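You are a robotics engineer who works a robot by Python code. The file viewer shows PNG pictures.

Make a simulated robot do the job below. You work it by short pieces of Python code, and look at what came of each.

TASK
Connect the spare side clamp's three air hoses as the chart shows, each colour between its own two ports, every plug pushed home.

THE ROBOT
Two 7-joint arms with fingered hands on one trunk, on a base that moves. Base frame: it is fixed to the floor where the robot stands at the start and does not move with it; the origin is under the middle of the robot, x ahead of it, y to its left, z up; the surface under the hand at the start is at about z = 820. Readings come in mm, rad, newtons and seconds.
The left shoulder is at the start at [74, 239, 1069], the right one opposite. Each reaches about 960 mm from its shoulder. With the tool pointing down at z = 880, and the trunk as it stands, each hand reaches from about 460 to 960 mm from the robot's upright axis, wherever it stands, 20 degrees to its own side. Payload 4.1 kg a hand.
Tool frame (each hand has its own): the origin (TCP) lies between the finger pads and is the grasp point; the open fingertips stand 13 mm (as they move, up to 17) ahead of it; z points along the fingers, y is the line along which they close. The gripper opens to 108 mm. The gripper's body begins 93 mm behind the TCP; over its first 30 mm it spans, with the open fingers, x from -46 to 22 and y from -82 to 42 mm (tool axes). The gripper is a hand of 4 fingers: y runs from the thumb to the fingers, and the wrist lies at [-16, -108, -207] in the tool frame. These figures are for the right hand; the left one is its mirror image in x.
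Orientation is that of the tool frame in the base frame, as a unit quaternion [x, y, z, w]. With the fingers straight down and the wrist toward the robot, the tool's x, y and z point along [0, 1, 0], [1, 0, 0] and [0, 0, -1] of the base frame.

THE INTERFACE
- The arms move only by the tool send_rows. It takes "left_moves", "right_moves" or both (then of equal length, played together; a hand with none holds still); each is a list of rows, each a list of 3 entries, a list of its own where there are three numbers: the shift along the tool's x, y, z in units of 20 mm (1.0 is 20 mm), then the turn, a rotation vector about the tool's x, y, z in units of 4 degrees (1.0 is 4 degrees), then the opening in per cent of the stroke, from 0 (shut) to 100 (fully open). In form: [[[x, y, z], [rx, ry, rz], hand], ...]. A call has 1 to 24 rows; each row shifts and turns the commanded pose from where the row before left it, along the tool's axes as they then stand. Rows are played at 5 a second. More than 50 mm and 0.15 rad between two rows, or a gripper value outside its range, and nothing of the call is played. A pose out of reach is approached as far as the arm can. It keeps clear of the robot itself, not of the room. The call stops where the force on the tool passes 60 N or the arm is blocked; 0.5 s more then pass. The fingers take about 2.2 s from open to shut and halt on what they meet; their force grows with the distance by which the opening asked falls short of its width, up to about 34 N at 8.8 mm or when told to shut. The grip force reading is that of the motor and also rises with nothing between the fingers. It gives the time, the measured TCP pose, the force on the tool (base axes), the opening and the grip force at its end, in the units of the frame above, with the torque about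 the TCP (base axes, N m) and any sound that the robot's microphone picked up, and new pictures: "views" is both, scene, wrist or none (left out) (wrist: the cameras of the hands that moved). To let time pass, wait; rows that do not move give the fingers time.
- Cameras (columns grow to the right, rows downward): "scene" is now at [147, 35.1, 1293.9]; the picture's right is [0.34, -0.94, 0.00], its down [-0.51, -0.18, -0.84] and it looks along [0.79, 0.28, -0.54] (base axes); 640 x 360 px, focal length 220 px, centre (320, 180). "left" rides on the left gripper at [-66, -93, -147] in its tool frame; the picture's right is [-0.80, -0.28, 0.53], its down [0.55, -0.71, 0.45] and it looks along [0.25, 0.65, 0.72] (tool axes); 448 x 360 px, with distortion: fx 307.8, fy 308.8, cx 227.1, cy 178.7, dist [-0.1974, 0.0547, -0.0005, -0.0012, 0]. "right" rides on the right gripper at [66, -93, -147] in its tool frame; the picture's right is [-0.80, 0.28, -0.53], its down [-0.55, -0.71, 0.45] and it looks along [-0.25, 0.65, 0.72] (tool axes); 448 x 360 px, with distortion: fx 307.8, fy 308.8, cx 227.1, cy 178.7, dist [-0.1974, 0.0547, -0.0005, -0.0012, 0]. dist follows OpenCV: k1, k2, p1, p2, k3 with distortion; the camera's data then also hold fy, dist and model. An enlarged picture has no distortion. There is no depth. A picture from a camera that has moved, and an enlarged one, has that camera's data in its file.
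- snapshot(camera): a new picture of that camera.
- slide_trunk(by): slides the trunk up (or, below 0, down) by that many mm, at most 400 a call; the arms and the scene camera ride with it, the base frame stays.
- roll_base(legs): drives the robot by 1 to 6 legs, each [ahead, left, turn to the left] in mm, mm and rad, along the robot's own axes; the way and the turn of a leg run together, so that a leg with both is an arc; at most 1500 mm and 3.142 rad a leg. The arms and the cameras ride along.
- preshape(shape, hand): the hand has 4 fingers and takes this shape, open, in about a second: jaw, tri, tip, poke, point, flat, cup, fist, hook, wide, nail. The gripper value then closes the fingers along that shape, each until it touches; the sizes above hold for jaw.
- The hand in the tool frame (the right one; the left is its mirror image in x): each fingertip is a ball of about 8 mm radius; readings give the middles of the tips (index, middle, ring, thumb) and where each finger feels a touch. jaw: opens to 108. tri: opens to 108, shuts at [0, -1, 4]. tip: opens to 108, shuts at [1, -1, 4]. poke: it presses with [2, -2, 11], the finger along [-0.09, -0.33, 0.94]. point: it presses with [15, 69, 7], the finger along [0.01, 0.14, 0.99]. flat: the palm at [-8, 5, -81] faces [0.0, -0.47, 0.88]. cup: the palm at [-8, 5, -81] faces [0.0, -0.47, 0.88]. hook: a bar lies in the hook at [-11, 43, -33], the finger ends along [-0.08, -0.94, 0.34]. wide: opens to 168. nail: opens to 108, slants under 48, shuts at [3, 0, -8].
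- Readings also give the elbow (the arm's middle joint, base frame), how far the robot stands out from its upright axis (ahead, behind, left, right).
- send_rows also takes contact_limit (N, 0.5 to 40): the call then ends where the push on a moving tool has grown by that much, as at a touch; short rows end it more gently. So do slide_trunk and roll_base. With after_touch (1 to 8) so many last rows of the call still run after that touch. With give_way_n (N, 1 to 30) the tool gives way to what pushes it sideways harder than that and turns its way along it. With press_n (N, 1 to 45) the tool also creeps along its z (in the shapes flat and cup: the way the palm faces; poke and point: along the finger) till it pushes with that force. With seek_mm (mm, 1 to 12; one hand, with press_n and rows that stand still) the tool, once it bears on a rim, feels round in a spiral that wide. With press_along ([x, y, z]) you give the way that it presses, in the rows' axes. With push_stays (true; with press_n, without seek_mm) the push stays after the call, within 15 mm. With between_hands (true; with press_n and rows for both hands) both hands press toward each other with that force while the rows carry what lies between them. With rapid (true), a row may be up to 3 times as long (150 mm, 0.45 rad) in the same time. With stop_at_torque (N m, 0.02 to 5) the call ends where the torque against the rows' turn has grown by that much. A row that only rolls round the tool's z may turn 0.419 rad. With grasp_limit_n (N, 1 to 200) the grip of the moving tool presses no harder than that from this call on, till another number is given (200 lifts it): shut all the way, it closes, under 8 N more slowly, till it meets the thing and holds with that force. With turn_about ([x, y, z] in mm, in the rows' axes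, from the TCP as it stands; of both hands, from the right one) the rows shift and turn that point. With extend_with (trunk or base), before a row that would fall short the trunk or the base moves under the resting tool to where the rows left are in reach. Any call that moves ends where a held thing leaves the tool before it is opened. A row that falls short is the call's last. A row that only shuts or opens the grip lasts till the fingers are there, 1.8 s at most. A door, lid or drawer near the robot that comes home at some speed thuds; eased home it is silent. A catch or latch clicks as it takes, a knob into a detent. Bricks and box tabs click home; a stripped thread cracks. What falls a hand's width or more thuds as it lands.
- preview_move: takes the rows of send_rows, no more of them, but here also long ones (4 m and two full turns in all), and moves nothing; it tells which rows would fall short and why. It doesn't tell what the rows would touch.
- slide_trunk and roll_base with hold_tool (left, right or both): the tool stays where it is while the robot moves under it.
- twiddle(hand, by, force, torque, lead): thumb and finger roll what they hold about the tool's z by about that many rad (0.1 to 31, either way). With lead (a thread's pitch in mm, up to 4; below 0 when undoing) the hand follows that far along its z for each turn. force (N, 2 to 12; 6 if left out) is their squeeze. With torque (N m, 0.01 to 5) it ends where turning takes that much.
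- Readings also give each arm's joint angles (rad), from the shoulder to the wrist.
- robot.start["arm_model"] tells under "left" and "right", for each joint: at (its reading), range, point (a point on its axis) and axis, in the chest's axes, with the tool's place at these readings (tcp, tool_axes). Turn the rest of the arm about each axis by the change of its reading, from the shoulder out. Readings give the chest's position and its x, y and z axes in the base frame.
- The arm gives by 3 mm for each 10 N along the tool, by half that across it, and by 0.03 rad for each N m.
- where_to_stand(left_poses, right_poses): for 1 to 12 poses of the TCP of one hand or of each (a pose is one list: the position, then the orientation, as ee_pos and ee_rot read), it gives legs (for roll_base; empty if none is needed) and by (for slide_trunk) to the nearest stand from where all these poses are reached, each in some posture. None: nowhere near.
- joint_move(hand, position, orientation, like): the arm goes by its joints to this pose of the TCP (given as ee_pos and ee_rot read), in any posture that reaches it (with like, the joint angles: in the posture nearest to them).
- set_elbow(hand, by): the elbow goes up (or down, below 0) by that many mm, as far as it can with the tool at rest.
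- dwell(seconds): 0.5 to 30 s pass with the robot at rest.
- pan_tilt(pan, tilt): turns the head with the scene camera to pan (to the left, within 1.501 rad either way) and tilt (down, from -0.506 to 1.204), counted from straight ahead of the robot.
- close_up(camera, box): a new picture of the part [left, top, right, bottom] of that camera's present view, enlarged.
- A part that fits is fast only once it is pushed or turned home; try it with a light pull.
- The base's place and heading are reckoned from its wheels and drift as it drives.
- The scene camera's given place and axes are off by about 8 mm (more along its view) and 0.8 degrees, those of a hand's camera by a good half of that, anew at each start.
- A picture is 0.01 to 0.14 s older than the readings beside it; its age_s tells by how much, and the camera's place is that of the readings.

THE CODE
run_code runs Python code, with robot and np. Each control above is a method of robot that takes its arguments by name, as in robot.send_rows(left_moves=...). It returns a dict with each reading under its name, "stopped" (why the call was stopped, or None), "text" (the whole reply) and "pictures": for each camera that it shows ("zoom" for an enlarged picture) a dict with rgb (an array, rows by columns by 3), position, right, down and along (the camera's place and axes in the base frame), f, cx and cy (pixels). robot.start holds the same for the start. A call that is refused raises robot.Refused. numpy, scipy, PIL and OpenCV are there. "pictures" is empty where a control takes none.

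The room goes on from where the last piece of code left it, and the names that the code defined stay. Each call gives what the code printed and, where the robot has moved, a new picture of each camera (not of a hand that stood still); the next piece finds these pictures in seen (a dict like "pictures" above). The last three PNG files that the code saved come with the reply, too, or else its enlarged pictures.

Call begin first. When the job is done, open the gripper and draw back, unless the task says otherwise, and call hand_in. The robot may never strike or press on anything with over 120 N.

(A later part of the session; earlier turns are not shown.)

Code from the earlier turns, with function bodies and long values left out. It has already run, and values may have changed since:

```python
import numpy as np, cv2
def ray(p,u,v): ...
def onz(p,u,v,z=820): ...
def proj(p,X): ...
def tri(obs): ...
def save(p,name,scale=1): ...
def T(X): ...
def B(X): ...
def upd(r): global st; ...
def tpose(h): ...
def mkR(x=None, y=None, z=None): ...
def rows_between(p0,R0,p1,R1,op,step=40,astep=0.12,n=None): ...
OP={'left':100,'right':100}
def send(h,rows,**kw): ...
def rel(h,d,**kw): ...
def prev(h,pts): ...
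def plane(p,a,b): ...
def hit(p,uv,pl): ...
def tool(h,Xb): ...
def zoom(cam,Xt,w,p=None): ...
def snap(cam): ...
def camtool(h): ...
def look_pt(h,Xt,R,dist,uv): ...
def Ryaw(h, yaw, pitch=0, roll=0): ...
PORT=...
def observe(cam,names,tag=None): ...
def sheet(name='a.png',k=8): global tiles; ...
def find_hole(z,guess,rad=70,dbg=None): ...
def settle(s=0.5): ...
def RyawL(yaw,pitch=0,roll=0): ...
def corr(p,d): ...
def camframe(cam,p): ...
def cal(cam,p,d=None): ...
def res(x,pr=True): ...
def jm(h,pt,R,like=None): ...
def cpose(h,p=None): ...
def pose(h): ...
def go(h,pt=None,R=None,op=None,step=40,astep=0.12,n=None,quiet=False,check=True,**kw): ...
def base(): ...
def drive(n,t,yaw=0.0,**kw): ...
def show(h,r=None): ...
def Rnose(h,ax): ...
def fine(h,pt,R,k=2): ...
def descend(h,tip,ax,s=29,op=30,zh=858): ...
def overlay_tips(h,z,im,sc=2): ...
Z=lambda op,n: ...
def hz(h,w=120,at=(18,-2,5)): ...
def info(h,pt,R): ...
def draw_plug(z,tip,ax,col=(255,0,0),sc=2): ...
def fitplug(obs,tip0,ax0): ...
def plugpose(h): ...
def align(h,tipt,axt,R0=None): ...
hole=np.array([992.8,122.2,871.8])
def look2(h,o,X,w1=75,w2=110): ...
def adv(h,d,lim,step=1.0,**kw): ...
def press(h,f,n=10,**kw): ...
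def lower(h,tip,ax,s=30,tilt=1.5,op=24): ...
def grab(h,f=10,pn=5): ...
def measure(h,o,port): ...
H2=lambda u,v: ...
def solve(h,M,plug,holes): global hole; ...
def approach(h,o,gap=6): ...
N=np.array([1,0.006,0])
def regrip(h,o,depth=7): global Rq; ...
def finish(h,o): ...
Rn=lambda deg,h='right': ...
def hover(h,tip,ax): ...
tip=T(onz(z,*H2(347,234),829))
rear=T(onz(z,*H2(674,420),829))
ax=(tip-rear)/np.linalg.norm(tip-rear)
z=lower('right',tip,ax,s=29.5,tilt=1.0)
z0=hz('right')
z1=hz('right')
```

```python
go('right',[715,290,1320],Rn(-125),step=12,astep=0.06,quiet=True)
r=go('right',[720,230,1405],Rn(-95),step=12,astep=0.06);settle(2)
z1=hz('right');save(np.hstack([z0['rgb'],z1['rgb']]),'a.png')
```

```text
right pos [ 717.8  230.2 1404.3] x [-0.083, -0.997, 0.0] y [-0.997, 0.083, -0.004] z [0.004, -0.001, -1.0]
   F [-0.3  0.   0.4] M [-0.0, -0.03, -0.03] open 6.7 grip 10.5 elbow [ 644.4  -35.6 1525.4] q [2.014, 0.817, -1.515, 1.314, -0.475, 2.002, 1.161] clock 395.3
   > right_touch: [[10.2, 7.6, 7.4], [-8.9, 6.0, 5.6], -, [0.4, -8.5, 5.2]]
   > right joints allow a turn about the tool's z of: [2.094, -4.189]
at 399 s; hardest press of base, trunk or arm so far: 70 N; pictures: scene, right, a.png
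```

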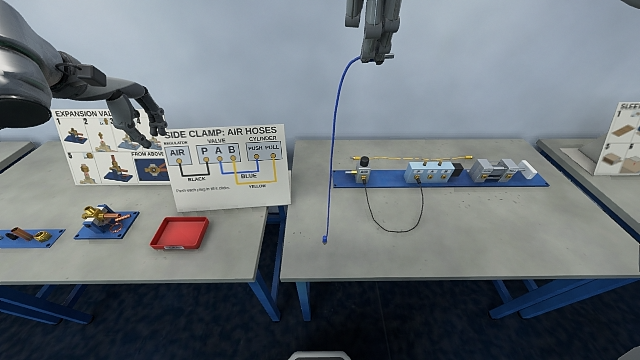

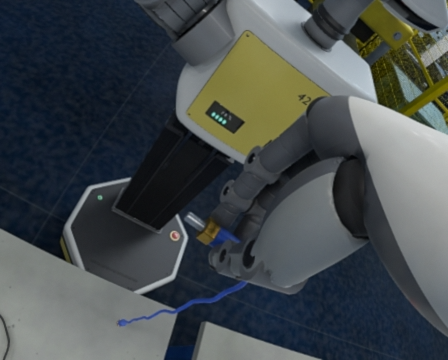

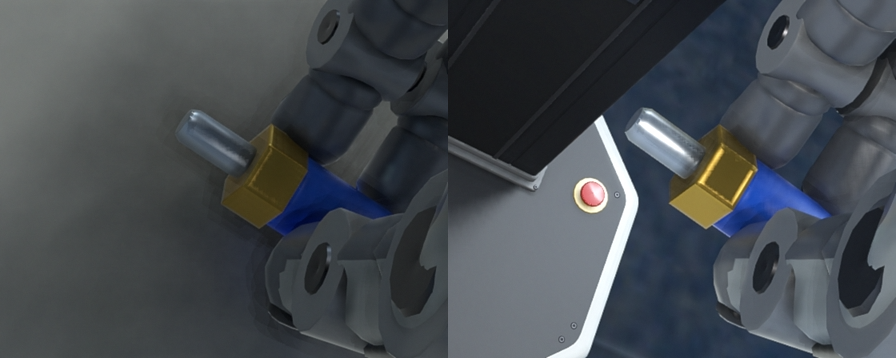

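```python
r=drive(240,-20)
go('right',[740,-330,1395],Rn(-50),step=12,astep=0.05,quiet=True)
r=go('right',[770,-470,1370],Rn(10),step=12,astep=0.05);settle(2)
z1=hz('right');save(np.hstack([z0['rgb'],z1['rgb']]),'a.png')
```

```text
base [245.919, -17.368, -0.004] None chest [ 249.   -17.5 1303.4]
right pos [ 734.5 -255.7 1397. ] x [0.435, -0.9, -0.001] y [-0.9, -0.435, -0.005] z [0.004, 0.004, -1.0]
   F [0.2 0.3 0.2] M [-0.04, 0.05, 0.01] open 0.2 grip 6.6 elbow [ 526.9 -357.5 1649.6] q [2.559, 0.887, -2.541, 1.419, -0.552, 2.009, -0.11] clock 407.9
   STOPPED stopped in row 16 (right hand): the held thing left the tool; the commanded pose is now the measured one
   > right joints allow a turn about the tool's z of: [2.967, -3.142]
   > heard: thud
Traceback (most recent call last):
  File "code88", line 3, in <module>
    go('right',[740,-330,1395],Rn(-50),step=12,astep=0.05,quiet=True)
    ~~^^^^^^^^^^^^^^^^^^^^^^^^^^^^^^^^^^^^^^^^^^^^^^^^^^^^^^^^^^^^^^^
  File "code36", line 28, in go
    if r.get('stopped') and 'as much as was asked' not in r['stopped'] : raise RuntimeError(r['stopped'])
                                                                         ^^^^^^^^^^^^^^^^^^^^^^^^^^^^^^^^
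RuntimeError: stopped in row 16 (right hand): the held thing left the tool; the commanded pose is now the measured one
at 408 s; hardest press of base, trunk or arm so far: 70 N; pictures: scene, right, left
```

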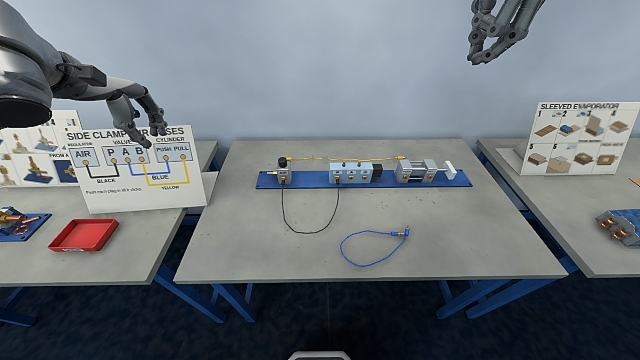

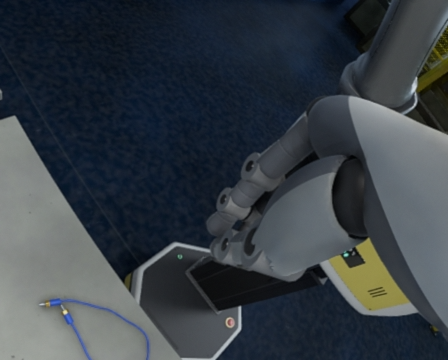

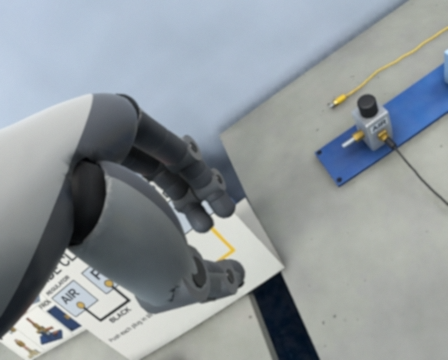

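```python
OP['right']=30;send('right',Z(30,2))
jm('right',[790,-300,1080],Rn(0),like=[1.63,0.9,-1.789,1.7,-1.658,1.698,-0.342])
Sx=cal('scene',snap('scene'))
print(T(onz(Sx,402,234,828)))
```

```text
right pos [ 789.1 -301.5 1080.4] x [1.0, 0.003, -0.004] y [0.003, -1.0, 0.003] z [-0.004, -0.003, -1.0]
   F [ 0.3 -0.3  0.4] M [0.01, -0.03, 0.0] open 29.1 grip 0.0 elbow [ 638.3 -455.2 1443.4] q [1.763, 1.019, -1.861, 1.806, -1.639, 1.684, -0.513] clock 412.1
[ 769.4 -308.   828. ]
at 412 s; hardest press of base, trunk or arm so far: 70 N; pictures: scene, right
```

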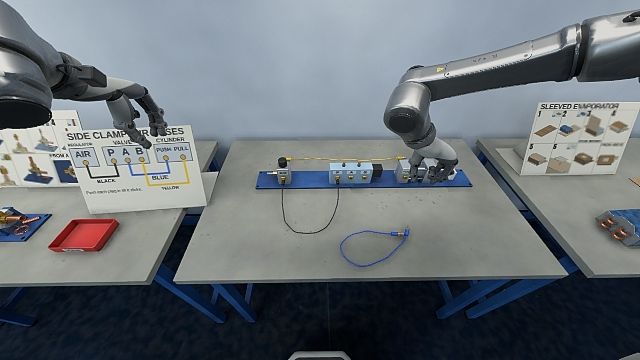

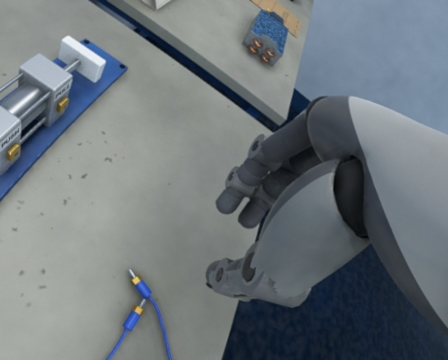

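```python
zs=cal('scene',zoom('scene',T(onz(Sx,402,234,828)),64))
zw=cal('scene',zoom('scene',T(onz(Sx,375,243,828)),130))
```

```text
at 412 s; hardest press of base, trunk or arm so far: 70 N; pictures: 974_zoom.png, 976_zoom.png
```

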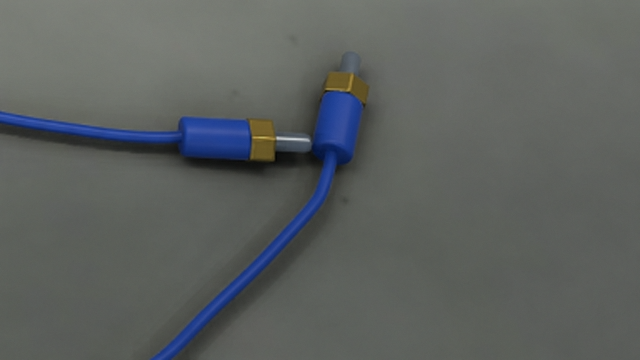

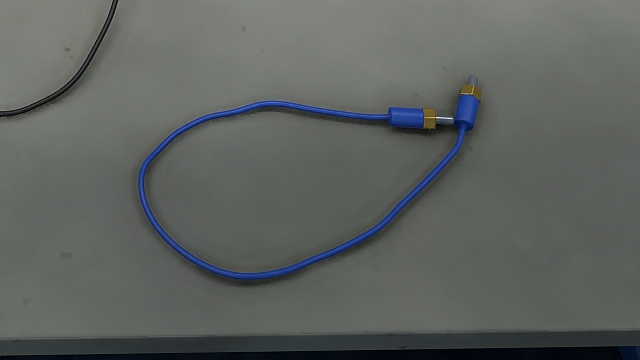

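```python
r=drive(330,-20)
Rv=Ryaw('left',-50,-12);pv=look_pt('left',[970,-150,876],Rv,480,(320,130))
go('left',[860,200,1150],Rv,step=30,quiet=True)
go('left',pv,Rv,step=30)
go('right',[800,-420,1050],Rn(-60),step=25,quiet=True);settle()
tiles=[];OBS=[];observe('scene',['A','B','PUSH','PULL'],'s')
for cam,n,z,cc,t in OBS: X=T(onz(cal(cam,z),*cc,PORT[n][2]));print(cam,n,X,PORT[n]);PORT[n]=X
zs=cal('scene',zoom('scene',[770,-305,828],64))
```

```text
base [332.212, -17.765, -0.002] None chest [ 334.8  -18.2 1302.9]
left pos [ 886.5  109.8 1045.9] x [0.765, 0.644, 0.0] y [0.63, -0.749, 0.205] z [0.132, -0.157, -0.979]
   F [-0.2  0.4 -0.3] M [0.0, 0.0, -0.02] open 26.6 grip 0.0 elbow [ 604.7  496.7 1118.6] q [0.555, 0.923, -0.649, 2.33, 0.873, -1.082, 0.37] clock 418.0
   > left joints allow a turn about the tool's z of: [3.84, -1.222]
scene A [ 995.2 -149.8  872.5] [ 993.5 -149.5  872.5]
scene B [ 995.6 -204.9  872.3] [ 993.8 -204.6  872.3]
scene PUSH [ 997.8 -370.9  871. ] [ 995.7 -370.8  871. ]
scene PULL [ 998.8 -471.7  870.7] [ 996.3 -471.7  870.7]
at 421 s; hardest press of base, trunk or arm so far: 70 N; pictures: scene, right, left, 992_zoom.png, 993_zoom.png, 995_zoom.png
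```

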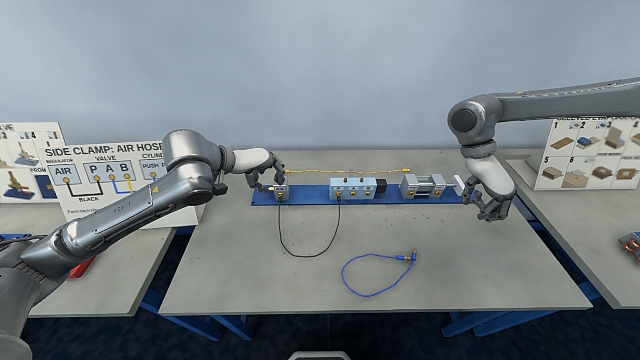

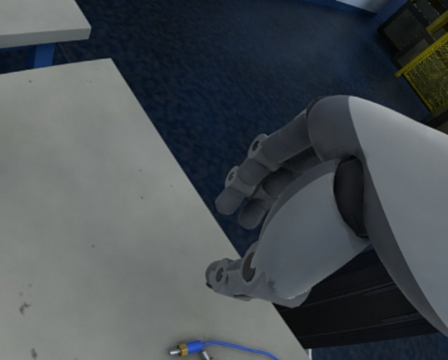

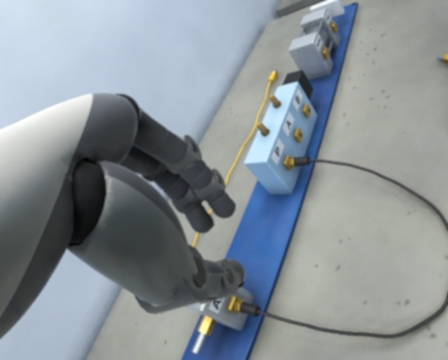

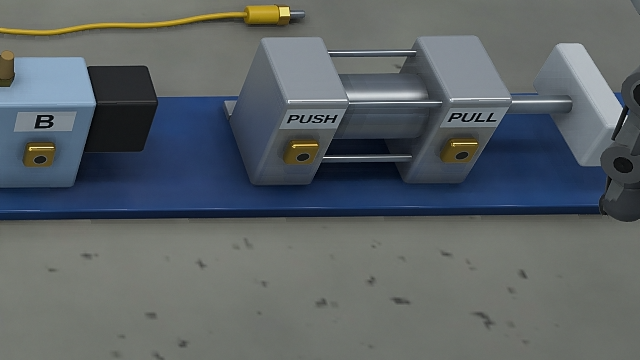

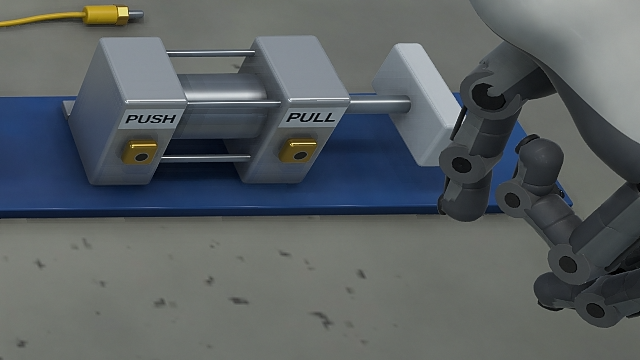

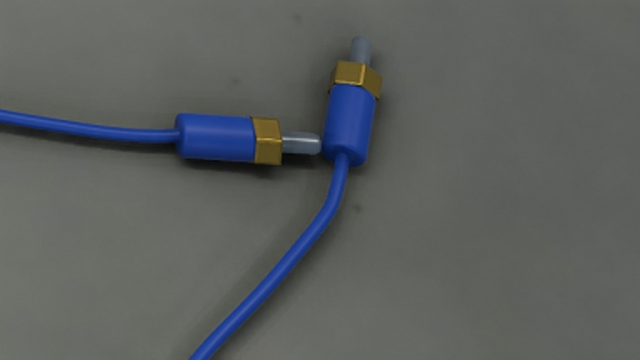

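```python
tip=T(onz(zs,321,143,829));rear=T(onz(zs,178,136,829));print(tip,rear,np.linalg.norm(tip-rear))
ax=(tip-rear)/np.linalg.norm(tip-rear)
z=hover('right',tip,ax)
```

```text
[ 768.2 -314.3  829. ] [ 770.8 -269.4  829. ] 44.95439314685112
right pos [ 768.9 -285.   866.2] x [-0.057, -0.998, -0.002] y [-0.998, 0.057, 0.001] z [-0.001, 0.002, -1.0]
   F [0.  0.3 0. ] M [-0.03, 0.03, -0.02] open 29.1 grip 0.1 elbow [ 721.8 -491.  1278.6] q [1.264, 0.972, -1.904, 1.552, -1.091, 1.281, 0.642] clock 425.3
   > right joints allow a turn about the tool's z of: [4.363, -2.967]
at 426 s; hardest press of base, trunk or arm so far: 70 N; pictures: scene, right, a.png
```

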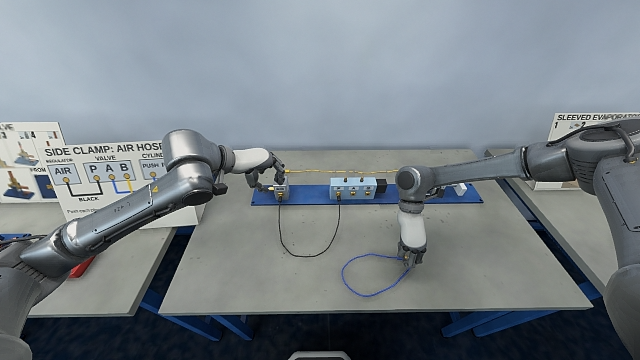

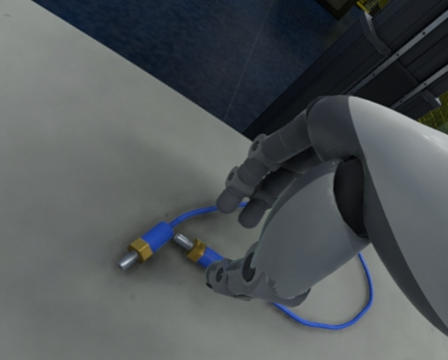

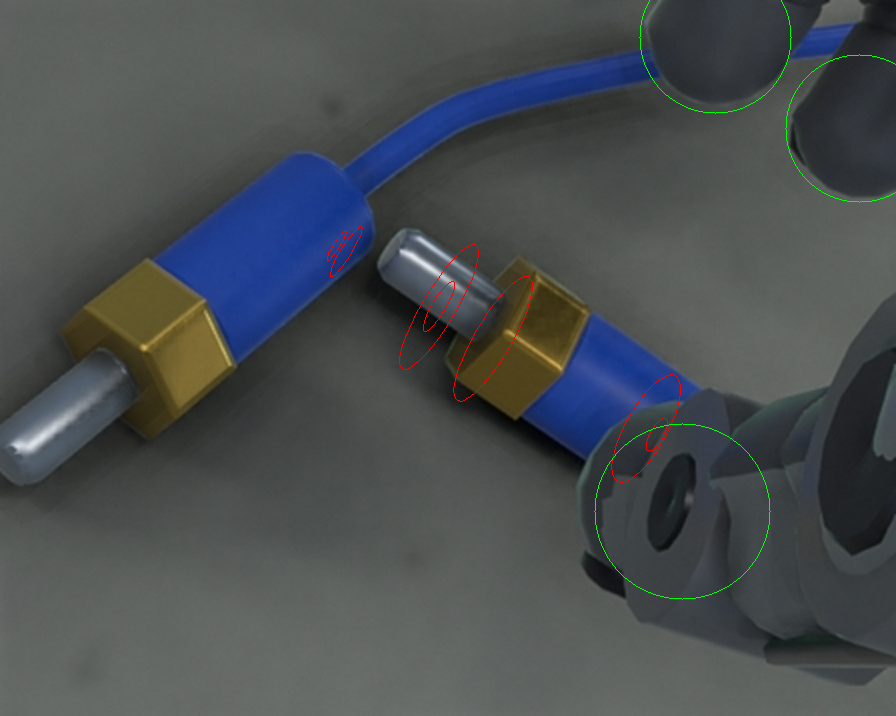

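```python
tip=T(onz(z,*H2(392,248),829));rear=T(onz(z,*H2(641,422),829));print(tip,rear,np.linalg.norm(tip-rear))
ax=(tip-rear)/np.linalg.norm(tip-rear)
z=lower('right',tip,ax,s=29.5,tilt=1.0)
```

```text
[ 765.5 -308.5  829. ] [ 770.2 -274.6  829. ] 34.262457913634705
right pos [ 768.4 -279.8  833.9] x [-0.138, -0.99, 0.003] y [-0.99, 0.138, -0.017] z [0.017, -0.006, -1.0]
   F [ 0.4 -0.1 -0.1] M [-0.02, -0.0, 0.0] open 26.4 grip 0.1 elbow [ 723.3 -485.2 1258.8] q [1.213, 0.935, -1.915, 1.503, -1.082, 1.203, 0.681] clock 429.2
   STOPPED stopped in row 7 (right hand): the force on the tool changed by as much as was asked; the commanded pose now l
   > right joints allow a turn about the tool's z of: [4.363, -2.967]
tip in tool [28.8 -0.9  5. ]
at 429 s; hardest press of base, trunk or arm so far: 70 N; pictures: scene, right, a.png
```

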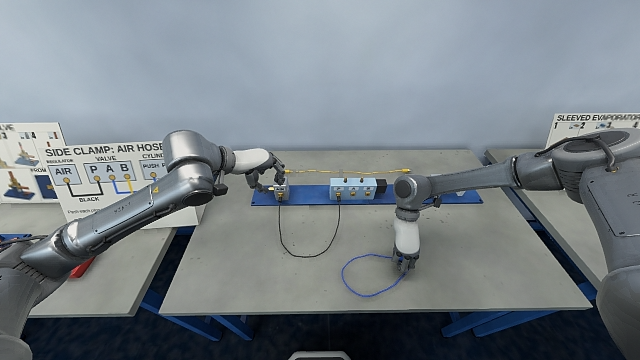

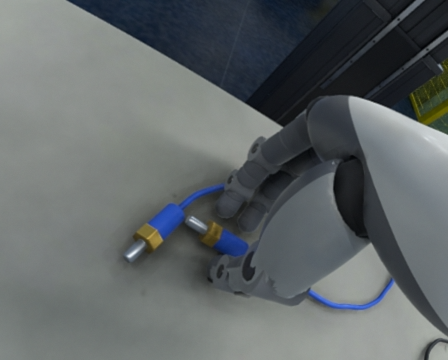

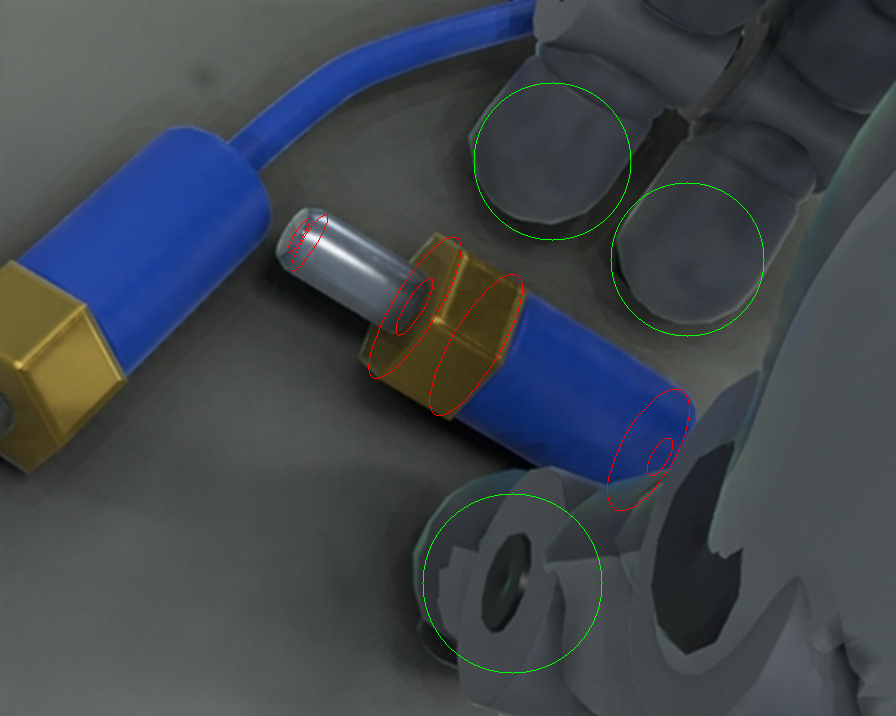

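```python
grab('right',f=9,pn=6)
```

```text
right pos [ 768.9 -280.   833.6] x [-0.139, -0.99, 0.006] y [-0.99, 0.139, -0.012] z [0.012, -0.008, -1.0]
   F [-1.   0.3  7.3] M [-0.07, 0.19, -0.01] open 27.5 grip 0.0 elbow [ 720.1 -486.4 1257.6] q [1.211, 0.932, -1.915, 1.492, -1.079, 1.21, 0.675] clock 430.3
   > right_mean force: [-0.73, -0.41, 5.51]
   > right_touch: [[8.9, 22.3, 13.3], [-14.0, 17.2, 12.2], -, -]
   > right joints allow a turn about the tool's z of: [4.363, -2.967]
right pos [ 767.9 -280.7  832.7] x [-0.139, -0.99, 0.004] y [-0.99, 0.138, -0.015] z [0.014, -0.006, -1.0]
   F [-0.1 -1.7  7.2] M [0.01, 0.02, 0.03] open 9.8 grip 8.9 elbow [ 720.1 -486.4 1257.6] q [1.211, 0.934, -1.915, 1.496, -1.08, 1.206, 0.677] clock 433.0
   > right_mean force: [-1.29, -1.22, 6.07]
   > right_touch: [[8.2, 9.9, 8.1], [-9.6, 5.4, 5.8], -, [0.0, -9.0, 3.8]]
   > right joints allow a turn about the tool's z of: [4.363, -2.967]
[[9.1, 12.5, 4.7], [-8.7, 9.9, 3.4], [-28.0, -3.8, -70.6], [0.2, -14.3, 3.3]]
right pos [ 767.6 -280.9  844.3] x [-0.138, -0.99, 0.004] y [-0.99, 0.138, -0.02] z [0.019, -0.006, -1.0]
   F [ 0.8 -0.8 -0.8] M [0.01, -0.0, 0.03] open 11.2 grip 9.2 elbow [ 720.7 -490.8 1264.7] q [1.227, 0.953, -1.911, 1.525, -1.082, 1.213, 0.689] clock 436.0
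   > right_mean force: [0.22, 0.1, -0.14]
   > right_touch: [[9.9, 5.7, 2.5], [-9.5, 3.5, 5.2], -, [-0.2, -7.8, 3.4]]
[[9.1, 12.5, 4.7], [-10.2, 9.4, 4.2], [-28.0, -3.8, -70.6], [0.2, -14.3, 3.3]]
at 436 s; hardest press of base, trunk or arm so far: 70 N; pictures: scene, right, a.png
```

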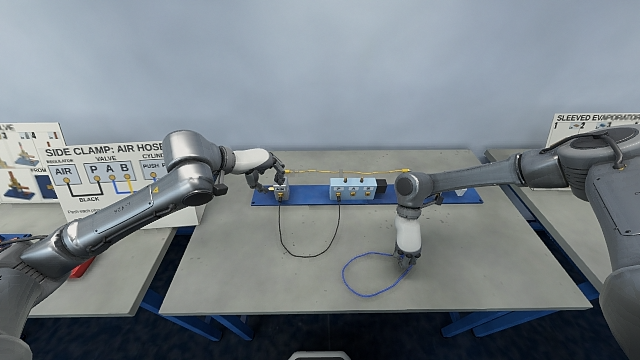

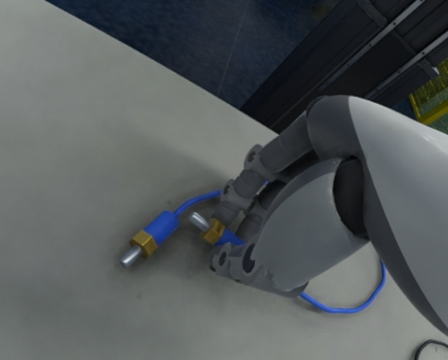

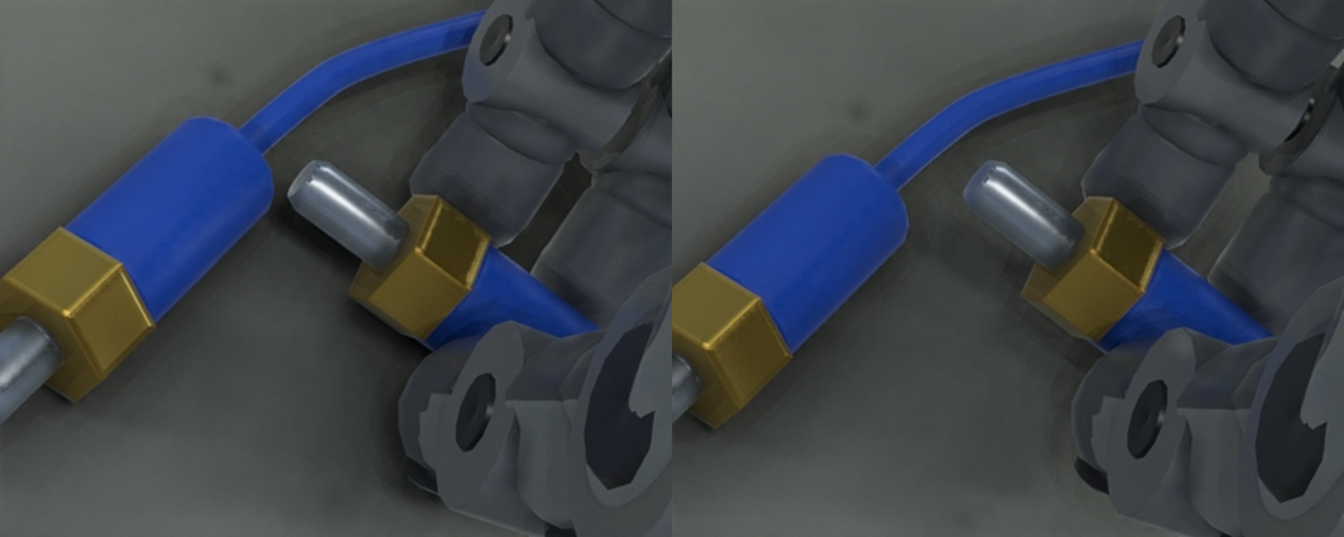

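```python
go('right',[820,-230,880],Rn(-50),step=12,astep=0.08,quiet=True)
r=go('right',[905,-150,884],Rn(0),step=12,astep=0.08);settle()
M=measure('right','left','A')
```

```text
right pos [ 905.3 -151.2  884. ] x [1.0, -0.007, -0.003] y [-0.007, -1.0, 0.006] z [-0.003, -0.006, -1.0]
   F [ 0.4 -0.2  0.6] M [0.01, -0.02, 0.01] open 8.9 grip 8.5 elbow [ 802.6 -274.3 1310.2] q [1.548, 0.429, -1.995, 1.328, -1.611, 1.48, -0.344] clock 442.2
   > right_touch: [[10.1, 5.4, 3.6], [-9.1, 4.3, 5.5], -, [0.2, -8.6, 3.5]]
   > right joints allow a turn about the tool's z of: [3.84, -3.84]
at 443 s; hardest press of base, trunk or arm so far: 70 N; pictures: scene, right, a.png, b.png
```

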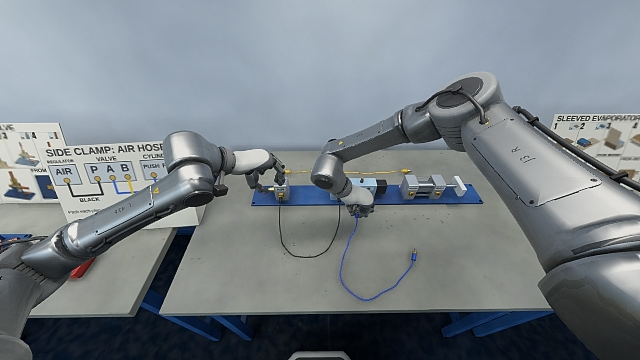

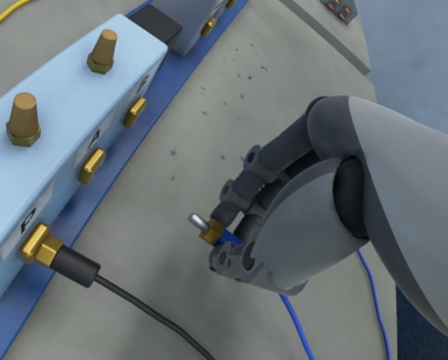

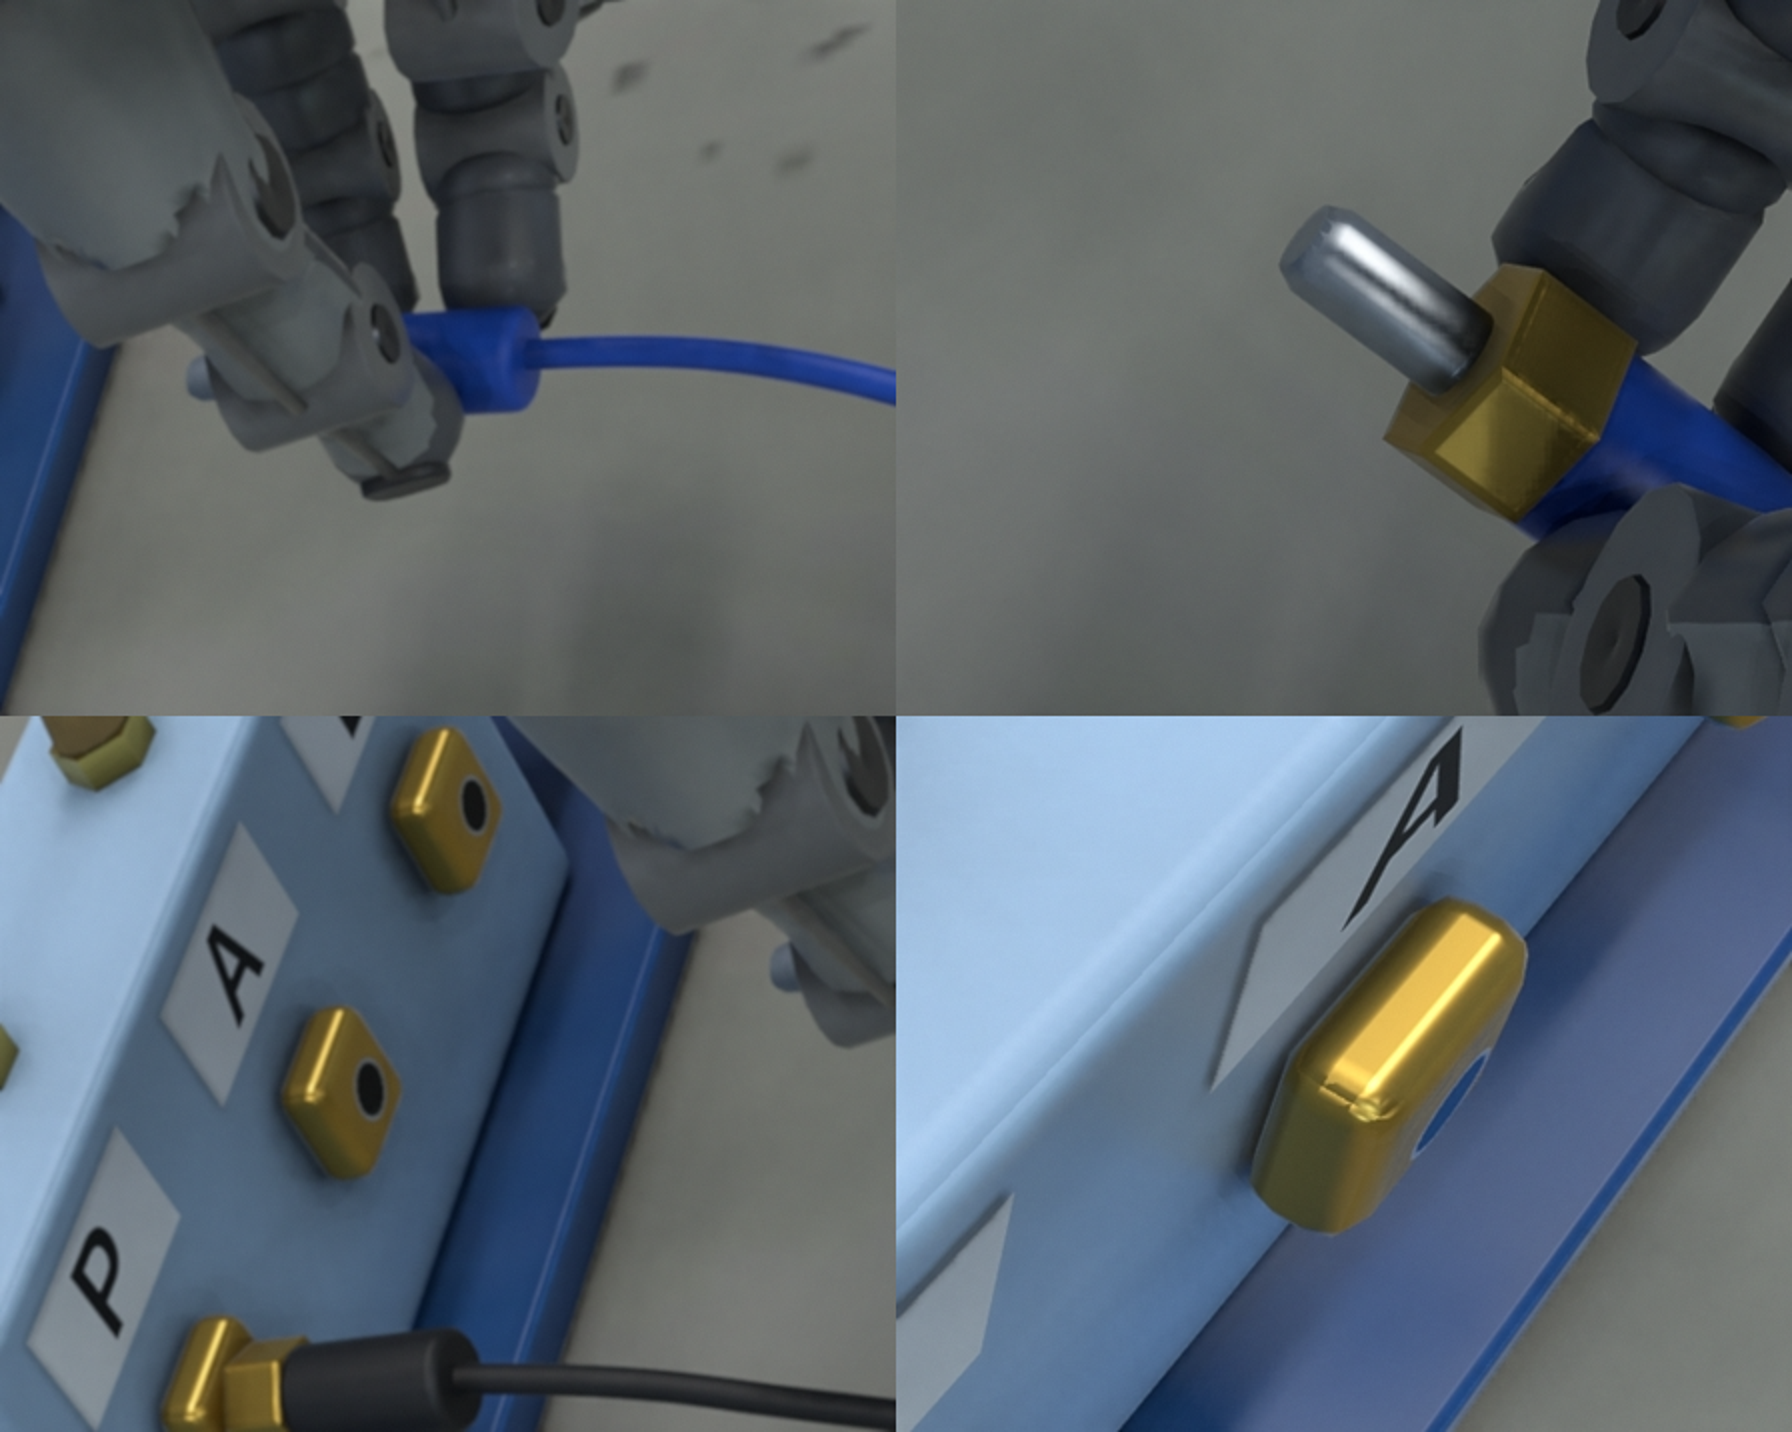

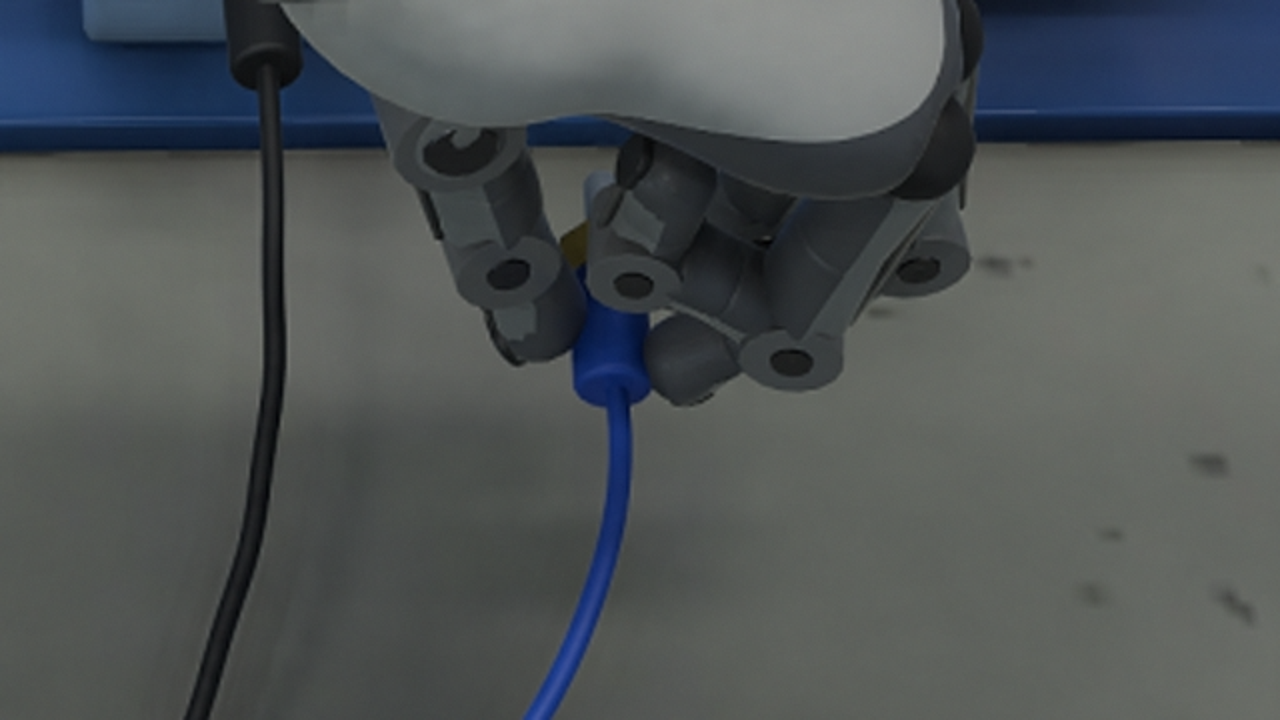

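```python
show('right')
solve('right',M,[('o',0,(194,378)),('o',42,(526,354)),('h',0,(409,240)),('h',12,(565,350)),('s',0,(601,181)),('s',42,(616,388))],[('op',(370,373)),('hp',(555,387))])
a,b=approach('right','left')
```

```text
right pos [ 905.4 -151.2  884. ] x [1.0, -0.009, -0.002] y [-0.009, -1.0, 0.005] z [-0.002, -0.005, -1.0]
   F [-0.6 -0.2 -1. ] M [-0.01, 0.01, 0.0] open 8.9 grip 9.3 elbow [ 802.6 -274.3 1310.2] q [1.548, 0.429, -1.995, 1.328, -1.613, 1.478, -0.342] clock 442.7
hole [ 995.3 -150.1  873. ] [0.2 0.2] [array([ 996. , -151.5,  872. ]), array([ 995.5, -150.5,  872. ])]
tip [ 934.5 -151.9  881.4] tool [29.1  0.4  2.6] [0.997, 0.043, -0.068] res [-0.   0.3  0.2 -0.2  0.1  0.4  0.1 -0.2 -0.1  0.1 -0.3  0.1 -0.  -0.  -0.   0. ]
err [ 0.5 -0.7 -0.8]
right pos [ 962.5 -151.1  877.5] x [0.996, 0.044, -0.074] y [0.044, -0.999, -0.002] z [-0.074, -0.001, -0.997]
   F [-0.7 -0.  -1.2] M [0.0, 0.0, 0.01] open 8.9 grip 9.3 elbow [ 802.4 -261.6 1289.4] q [1.511, 0.374, -1.976, 1.054, -1.585, 1.491, -0.641] clock 448.2
   > right_touch: [[10.6, 6.2, 3.9], [-8.8, 4.7, 4.3], -, [0.1, -7.8, 3.3]]
   > right joints allow a turn about the tool's z of: [3.84, -3.665]
   tip-hole [-3.9 -0.1 -0.3] ax [1.0, 0.0, -0.006]
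at 448 s; hardest press of base, trunk or arm so far: 70 N; pictures: scene, right, a.png
```

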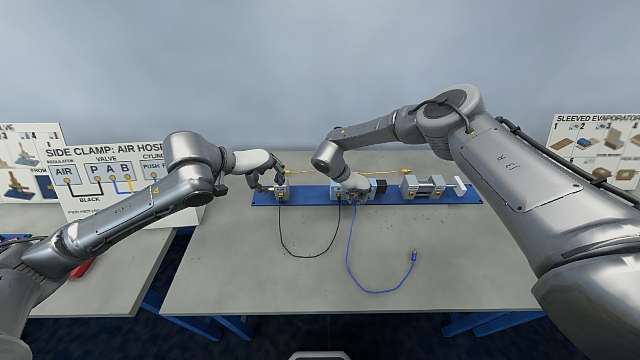

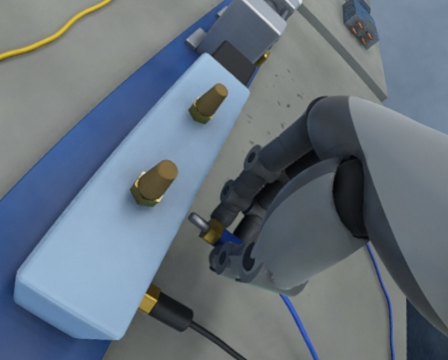

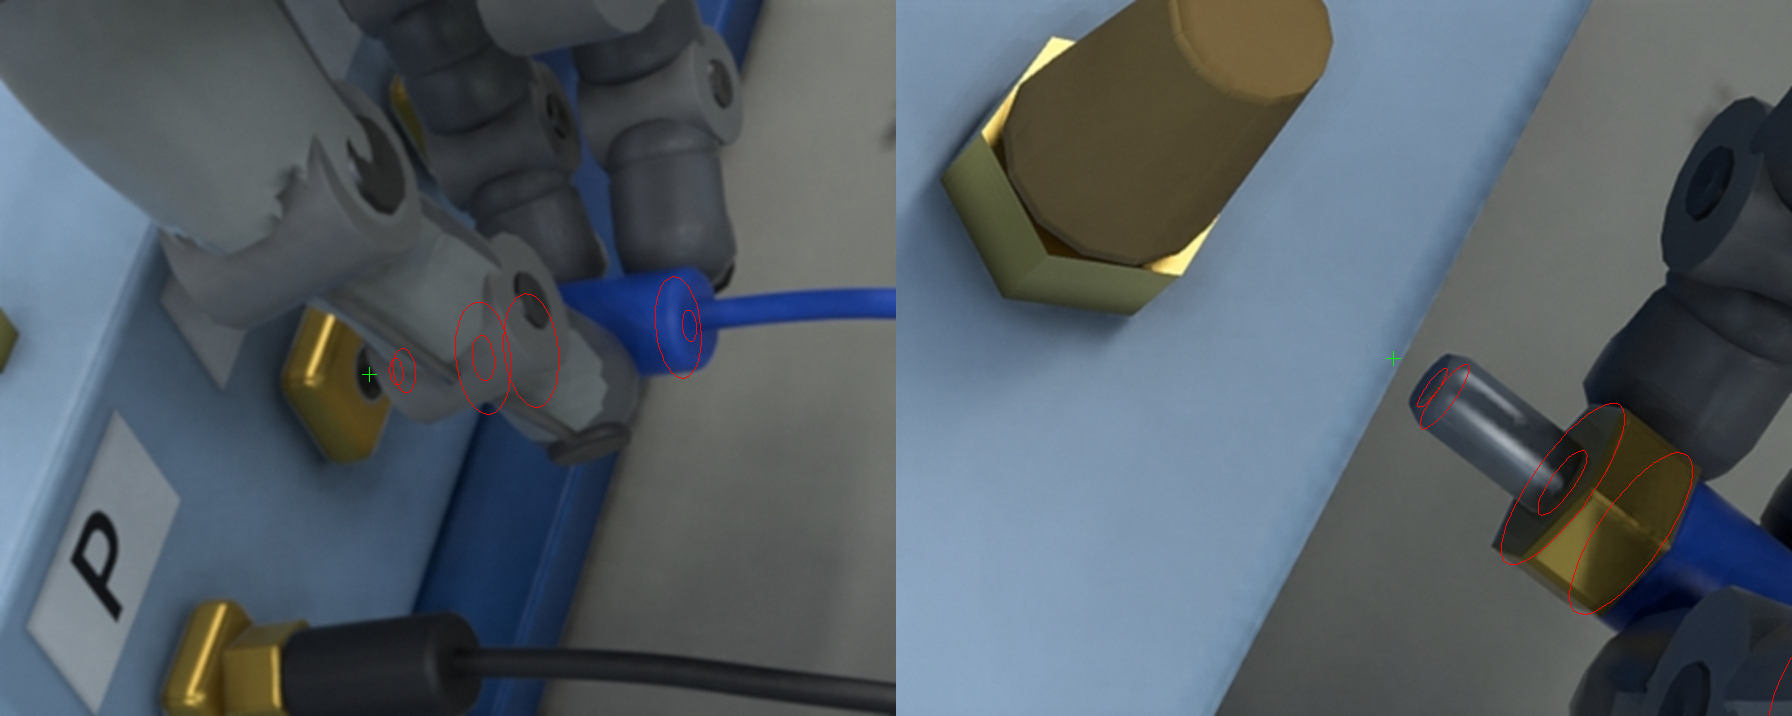

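```python
r=adv('right',N*14,4)
a,b=look2('right','left',hole)
```

```text
right pos [ 967.1 -150.9  879.5] x [0.996, 0.046, -0.075] y [0.046, -0.999, -0.002] z [-0.075, -0.001, -0.997]
   F [-2.2 -0.5  0.4] M [0.06, -0.01, 0.0] open 9.5 grip 8.9 elbow [ 802.9 -261.7 1285.6] q [1.508, 0.367, -1.974, 1.025, -1.583, 1.492, -0.663] clock 450.8
   STOPPED stopped in row 10 (right hand): the force on the tool changed by as much as was asked; the commanded pose now 
   > right_touch: [[10.6, 5.9, 3.9], [-8.6, 4.2, 5.5], -, [0.4, -7.6, 4.3]]
   > right joints allow a turn about the tool's z of: [1.222, -3.665]
   tip-hole [0.6 0.1 1.7] ax [1.0, 0.003, -0.007]
at 451 s; hardest press of base, trunk or arm so far: 70 N; pictures: scene, right, a.png
```

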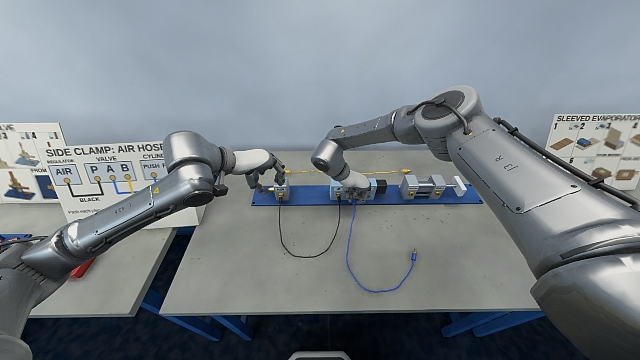

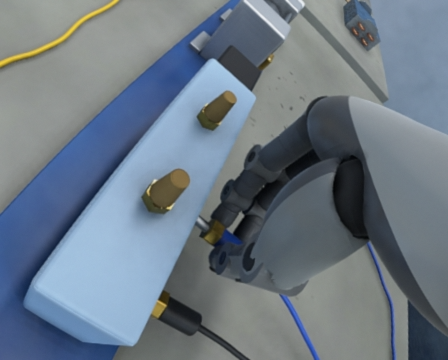

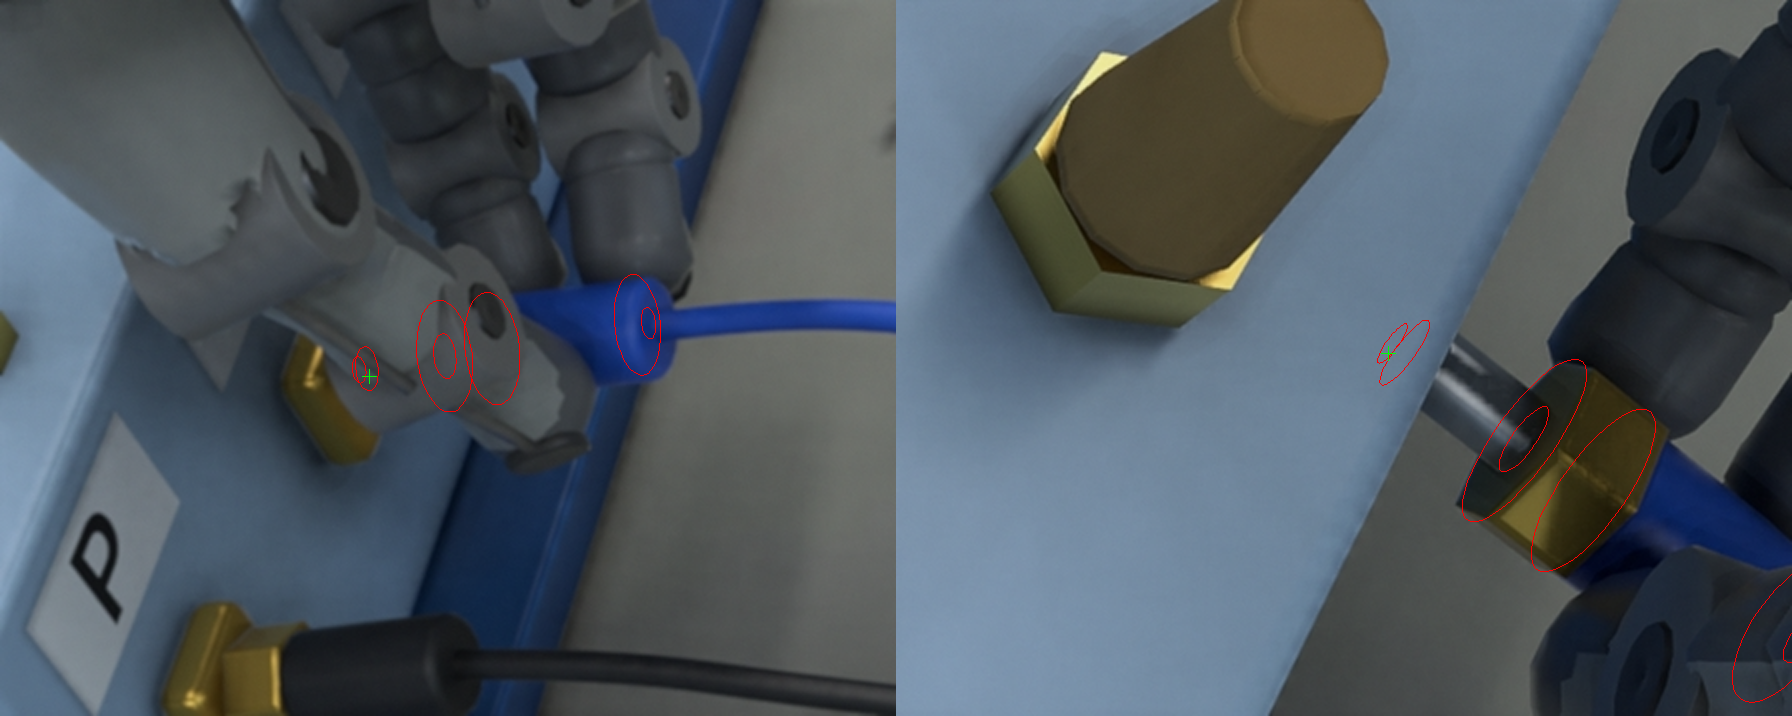

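```python
r=adv('right',-N*3,None,step=1.5)
r=adv('right',[0,0,-2],None,step=1)
r=adv('right',N*11,4)
a,b=look2('right','left',hole)
```

```text
right pos [ 965.6 -151.2  877.2] x [0.996, 0.046, -0.072] y [0.046, -0.999, -0.003] z [-0.072, 0.0, -0.997]
   F [-0.1 -0.4  0.1] M [0.01, -0.02, -0.02] open 9.5 grip 8.5 elbow [ 806.  -260.  1287.8] q [1.51, 0.368, -1.974, 1.035, -1.585, 1.491, -0.653] clock 451.9
   > right_touch: [[10.4, 6.2, 4.1], [-9.0, 3.8, 4.7], -, [0.2, -7.7, 4.7]]
   > right joints allow a turn about the tool's z of: [1.396, -3.665]
   tip-hole [-0.8 -0.2 -0.5] ax [1.0, 0.003, -0.004]
right pos [ 964.4 -149.9  875.2] x [0.996, 0.045, -0.072] y [0.045, -0.999, -0.004] z [-0.072, 0.0, -0.997]
   F [ 0.1  0.1 -0.7] M [-0.02, -0.01, 0.01] open 9.5 grip 8.9 elbow [ 805.2 -260.3 1289.1] q [1.504, 0.367, -1.976, 1.033, -1.587, 1.489, -0.651] clock 452.9
   > right_touch: [[9.5, 5.3, 4.2], [-9.4, 3.8, 4.9], -, [0.3, -7.9, 4.6]]
   > right joints allow a turn about the tool's z of: [1.222, -3.665]
   tip-hole [-2.1  1.1 -2.5] ax [1.0, 0.002, -0.004]
right pos [ 971.2 -150.8  875.8] x [0.996, 0.044, -0.073] y [0.044, -0.999, -0.003] z [-0.073, 0.0, -0.997]
   F [-1.5 -0.5  0. ] M [0.02, -0.01, 0.01] open 9.0 grip 9.0 elbow [ 804.4 -256.1 1286.9] q [1.503, 0.358, -1.974, 1.002, -1.583, 1.492, -0.675] clock 455.6
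   STOPPED stopped in row 11 (right hand): the force on the tool changed by as much as was asked; the commanded pose now 
   > right_touch: [[9.7, 5.7, 4.1], [-9.2, 3.5, 5.4], -, [0.0, -7.6, 4.0]]
   > right joints allow a turn about the tool's z of: [1.047, -3.665]
   tip-hole [ 4.7  0.2 -2. ] ax [1.0, 0.001, -0.005]
at 456 s; hardest press of base, trunk or arm so far: 70 N; pictures: scene, right, a.png
```

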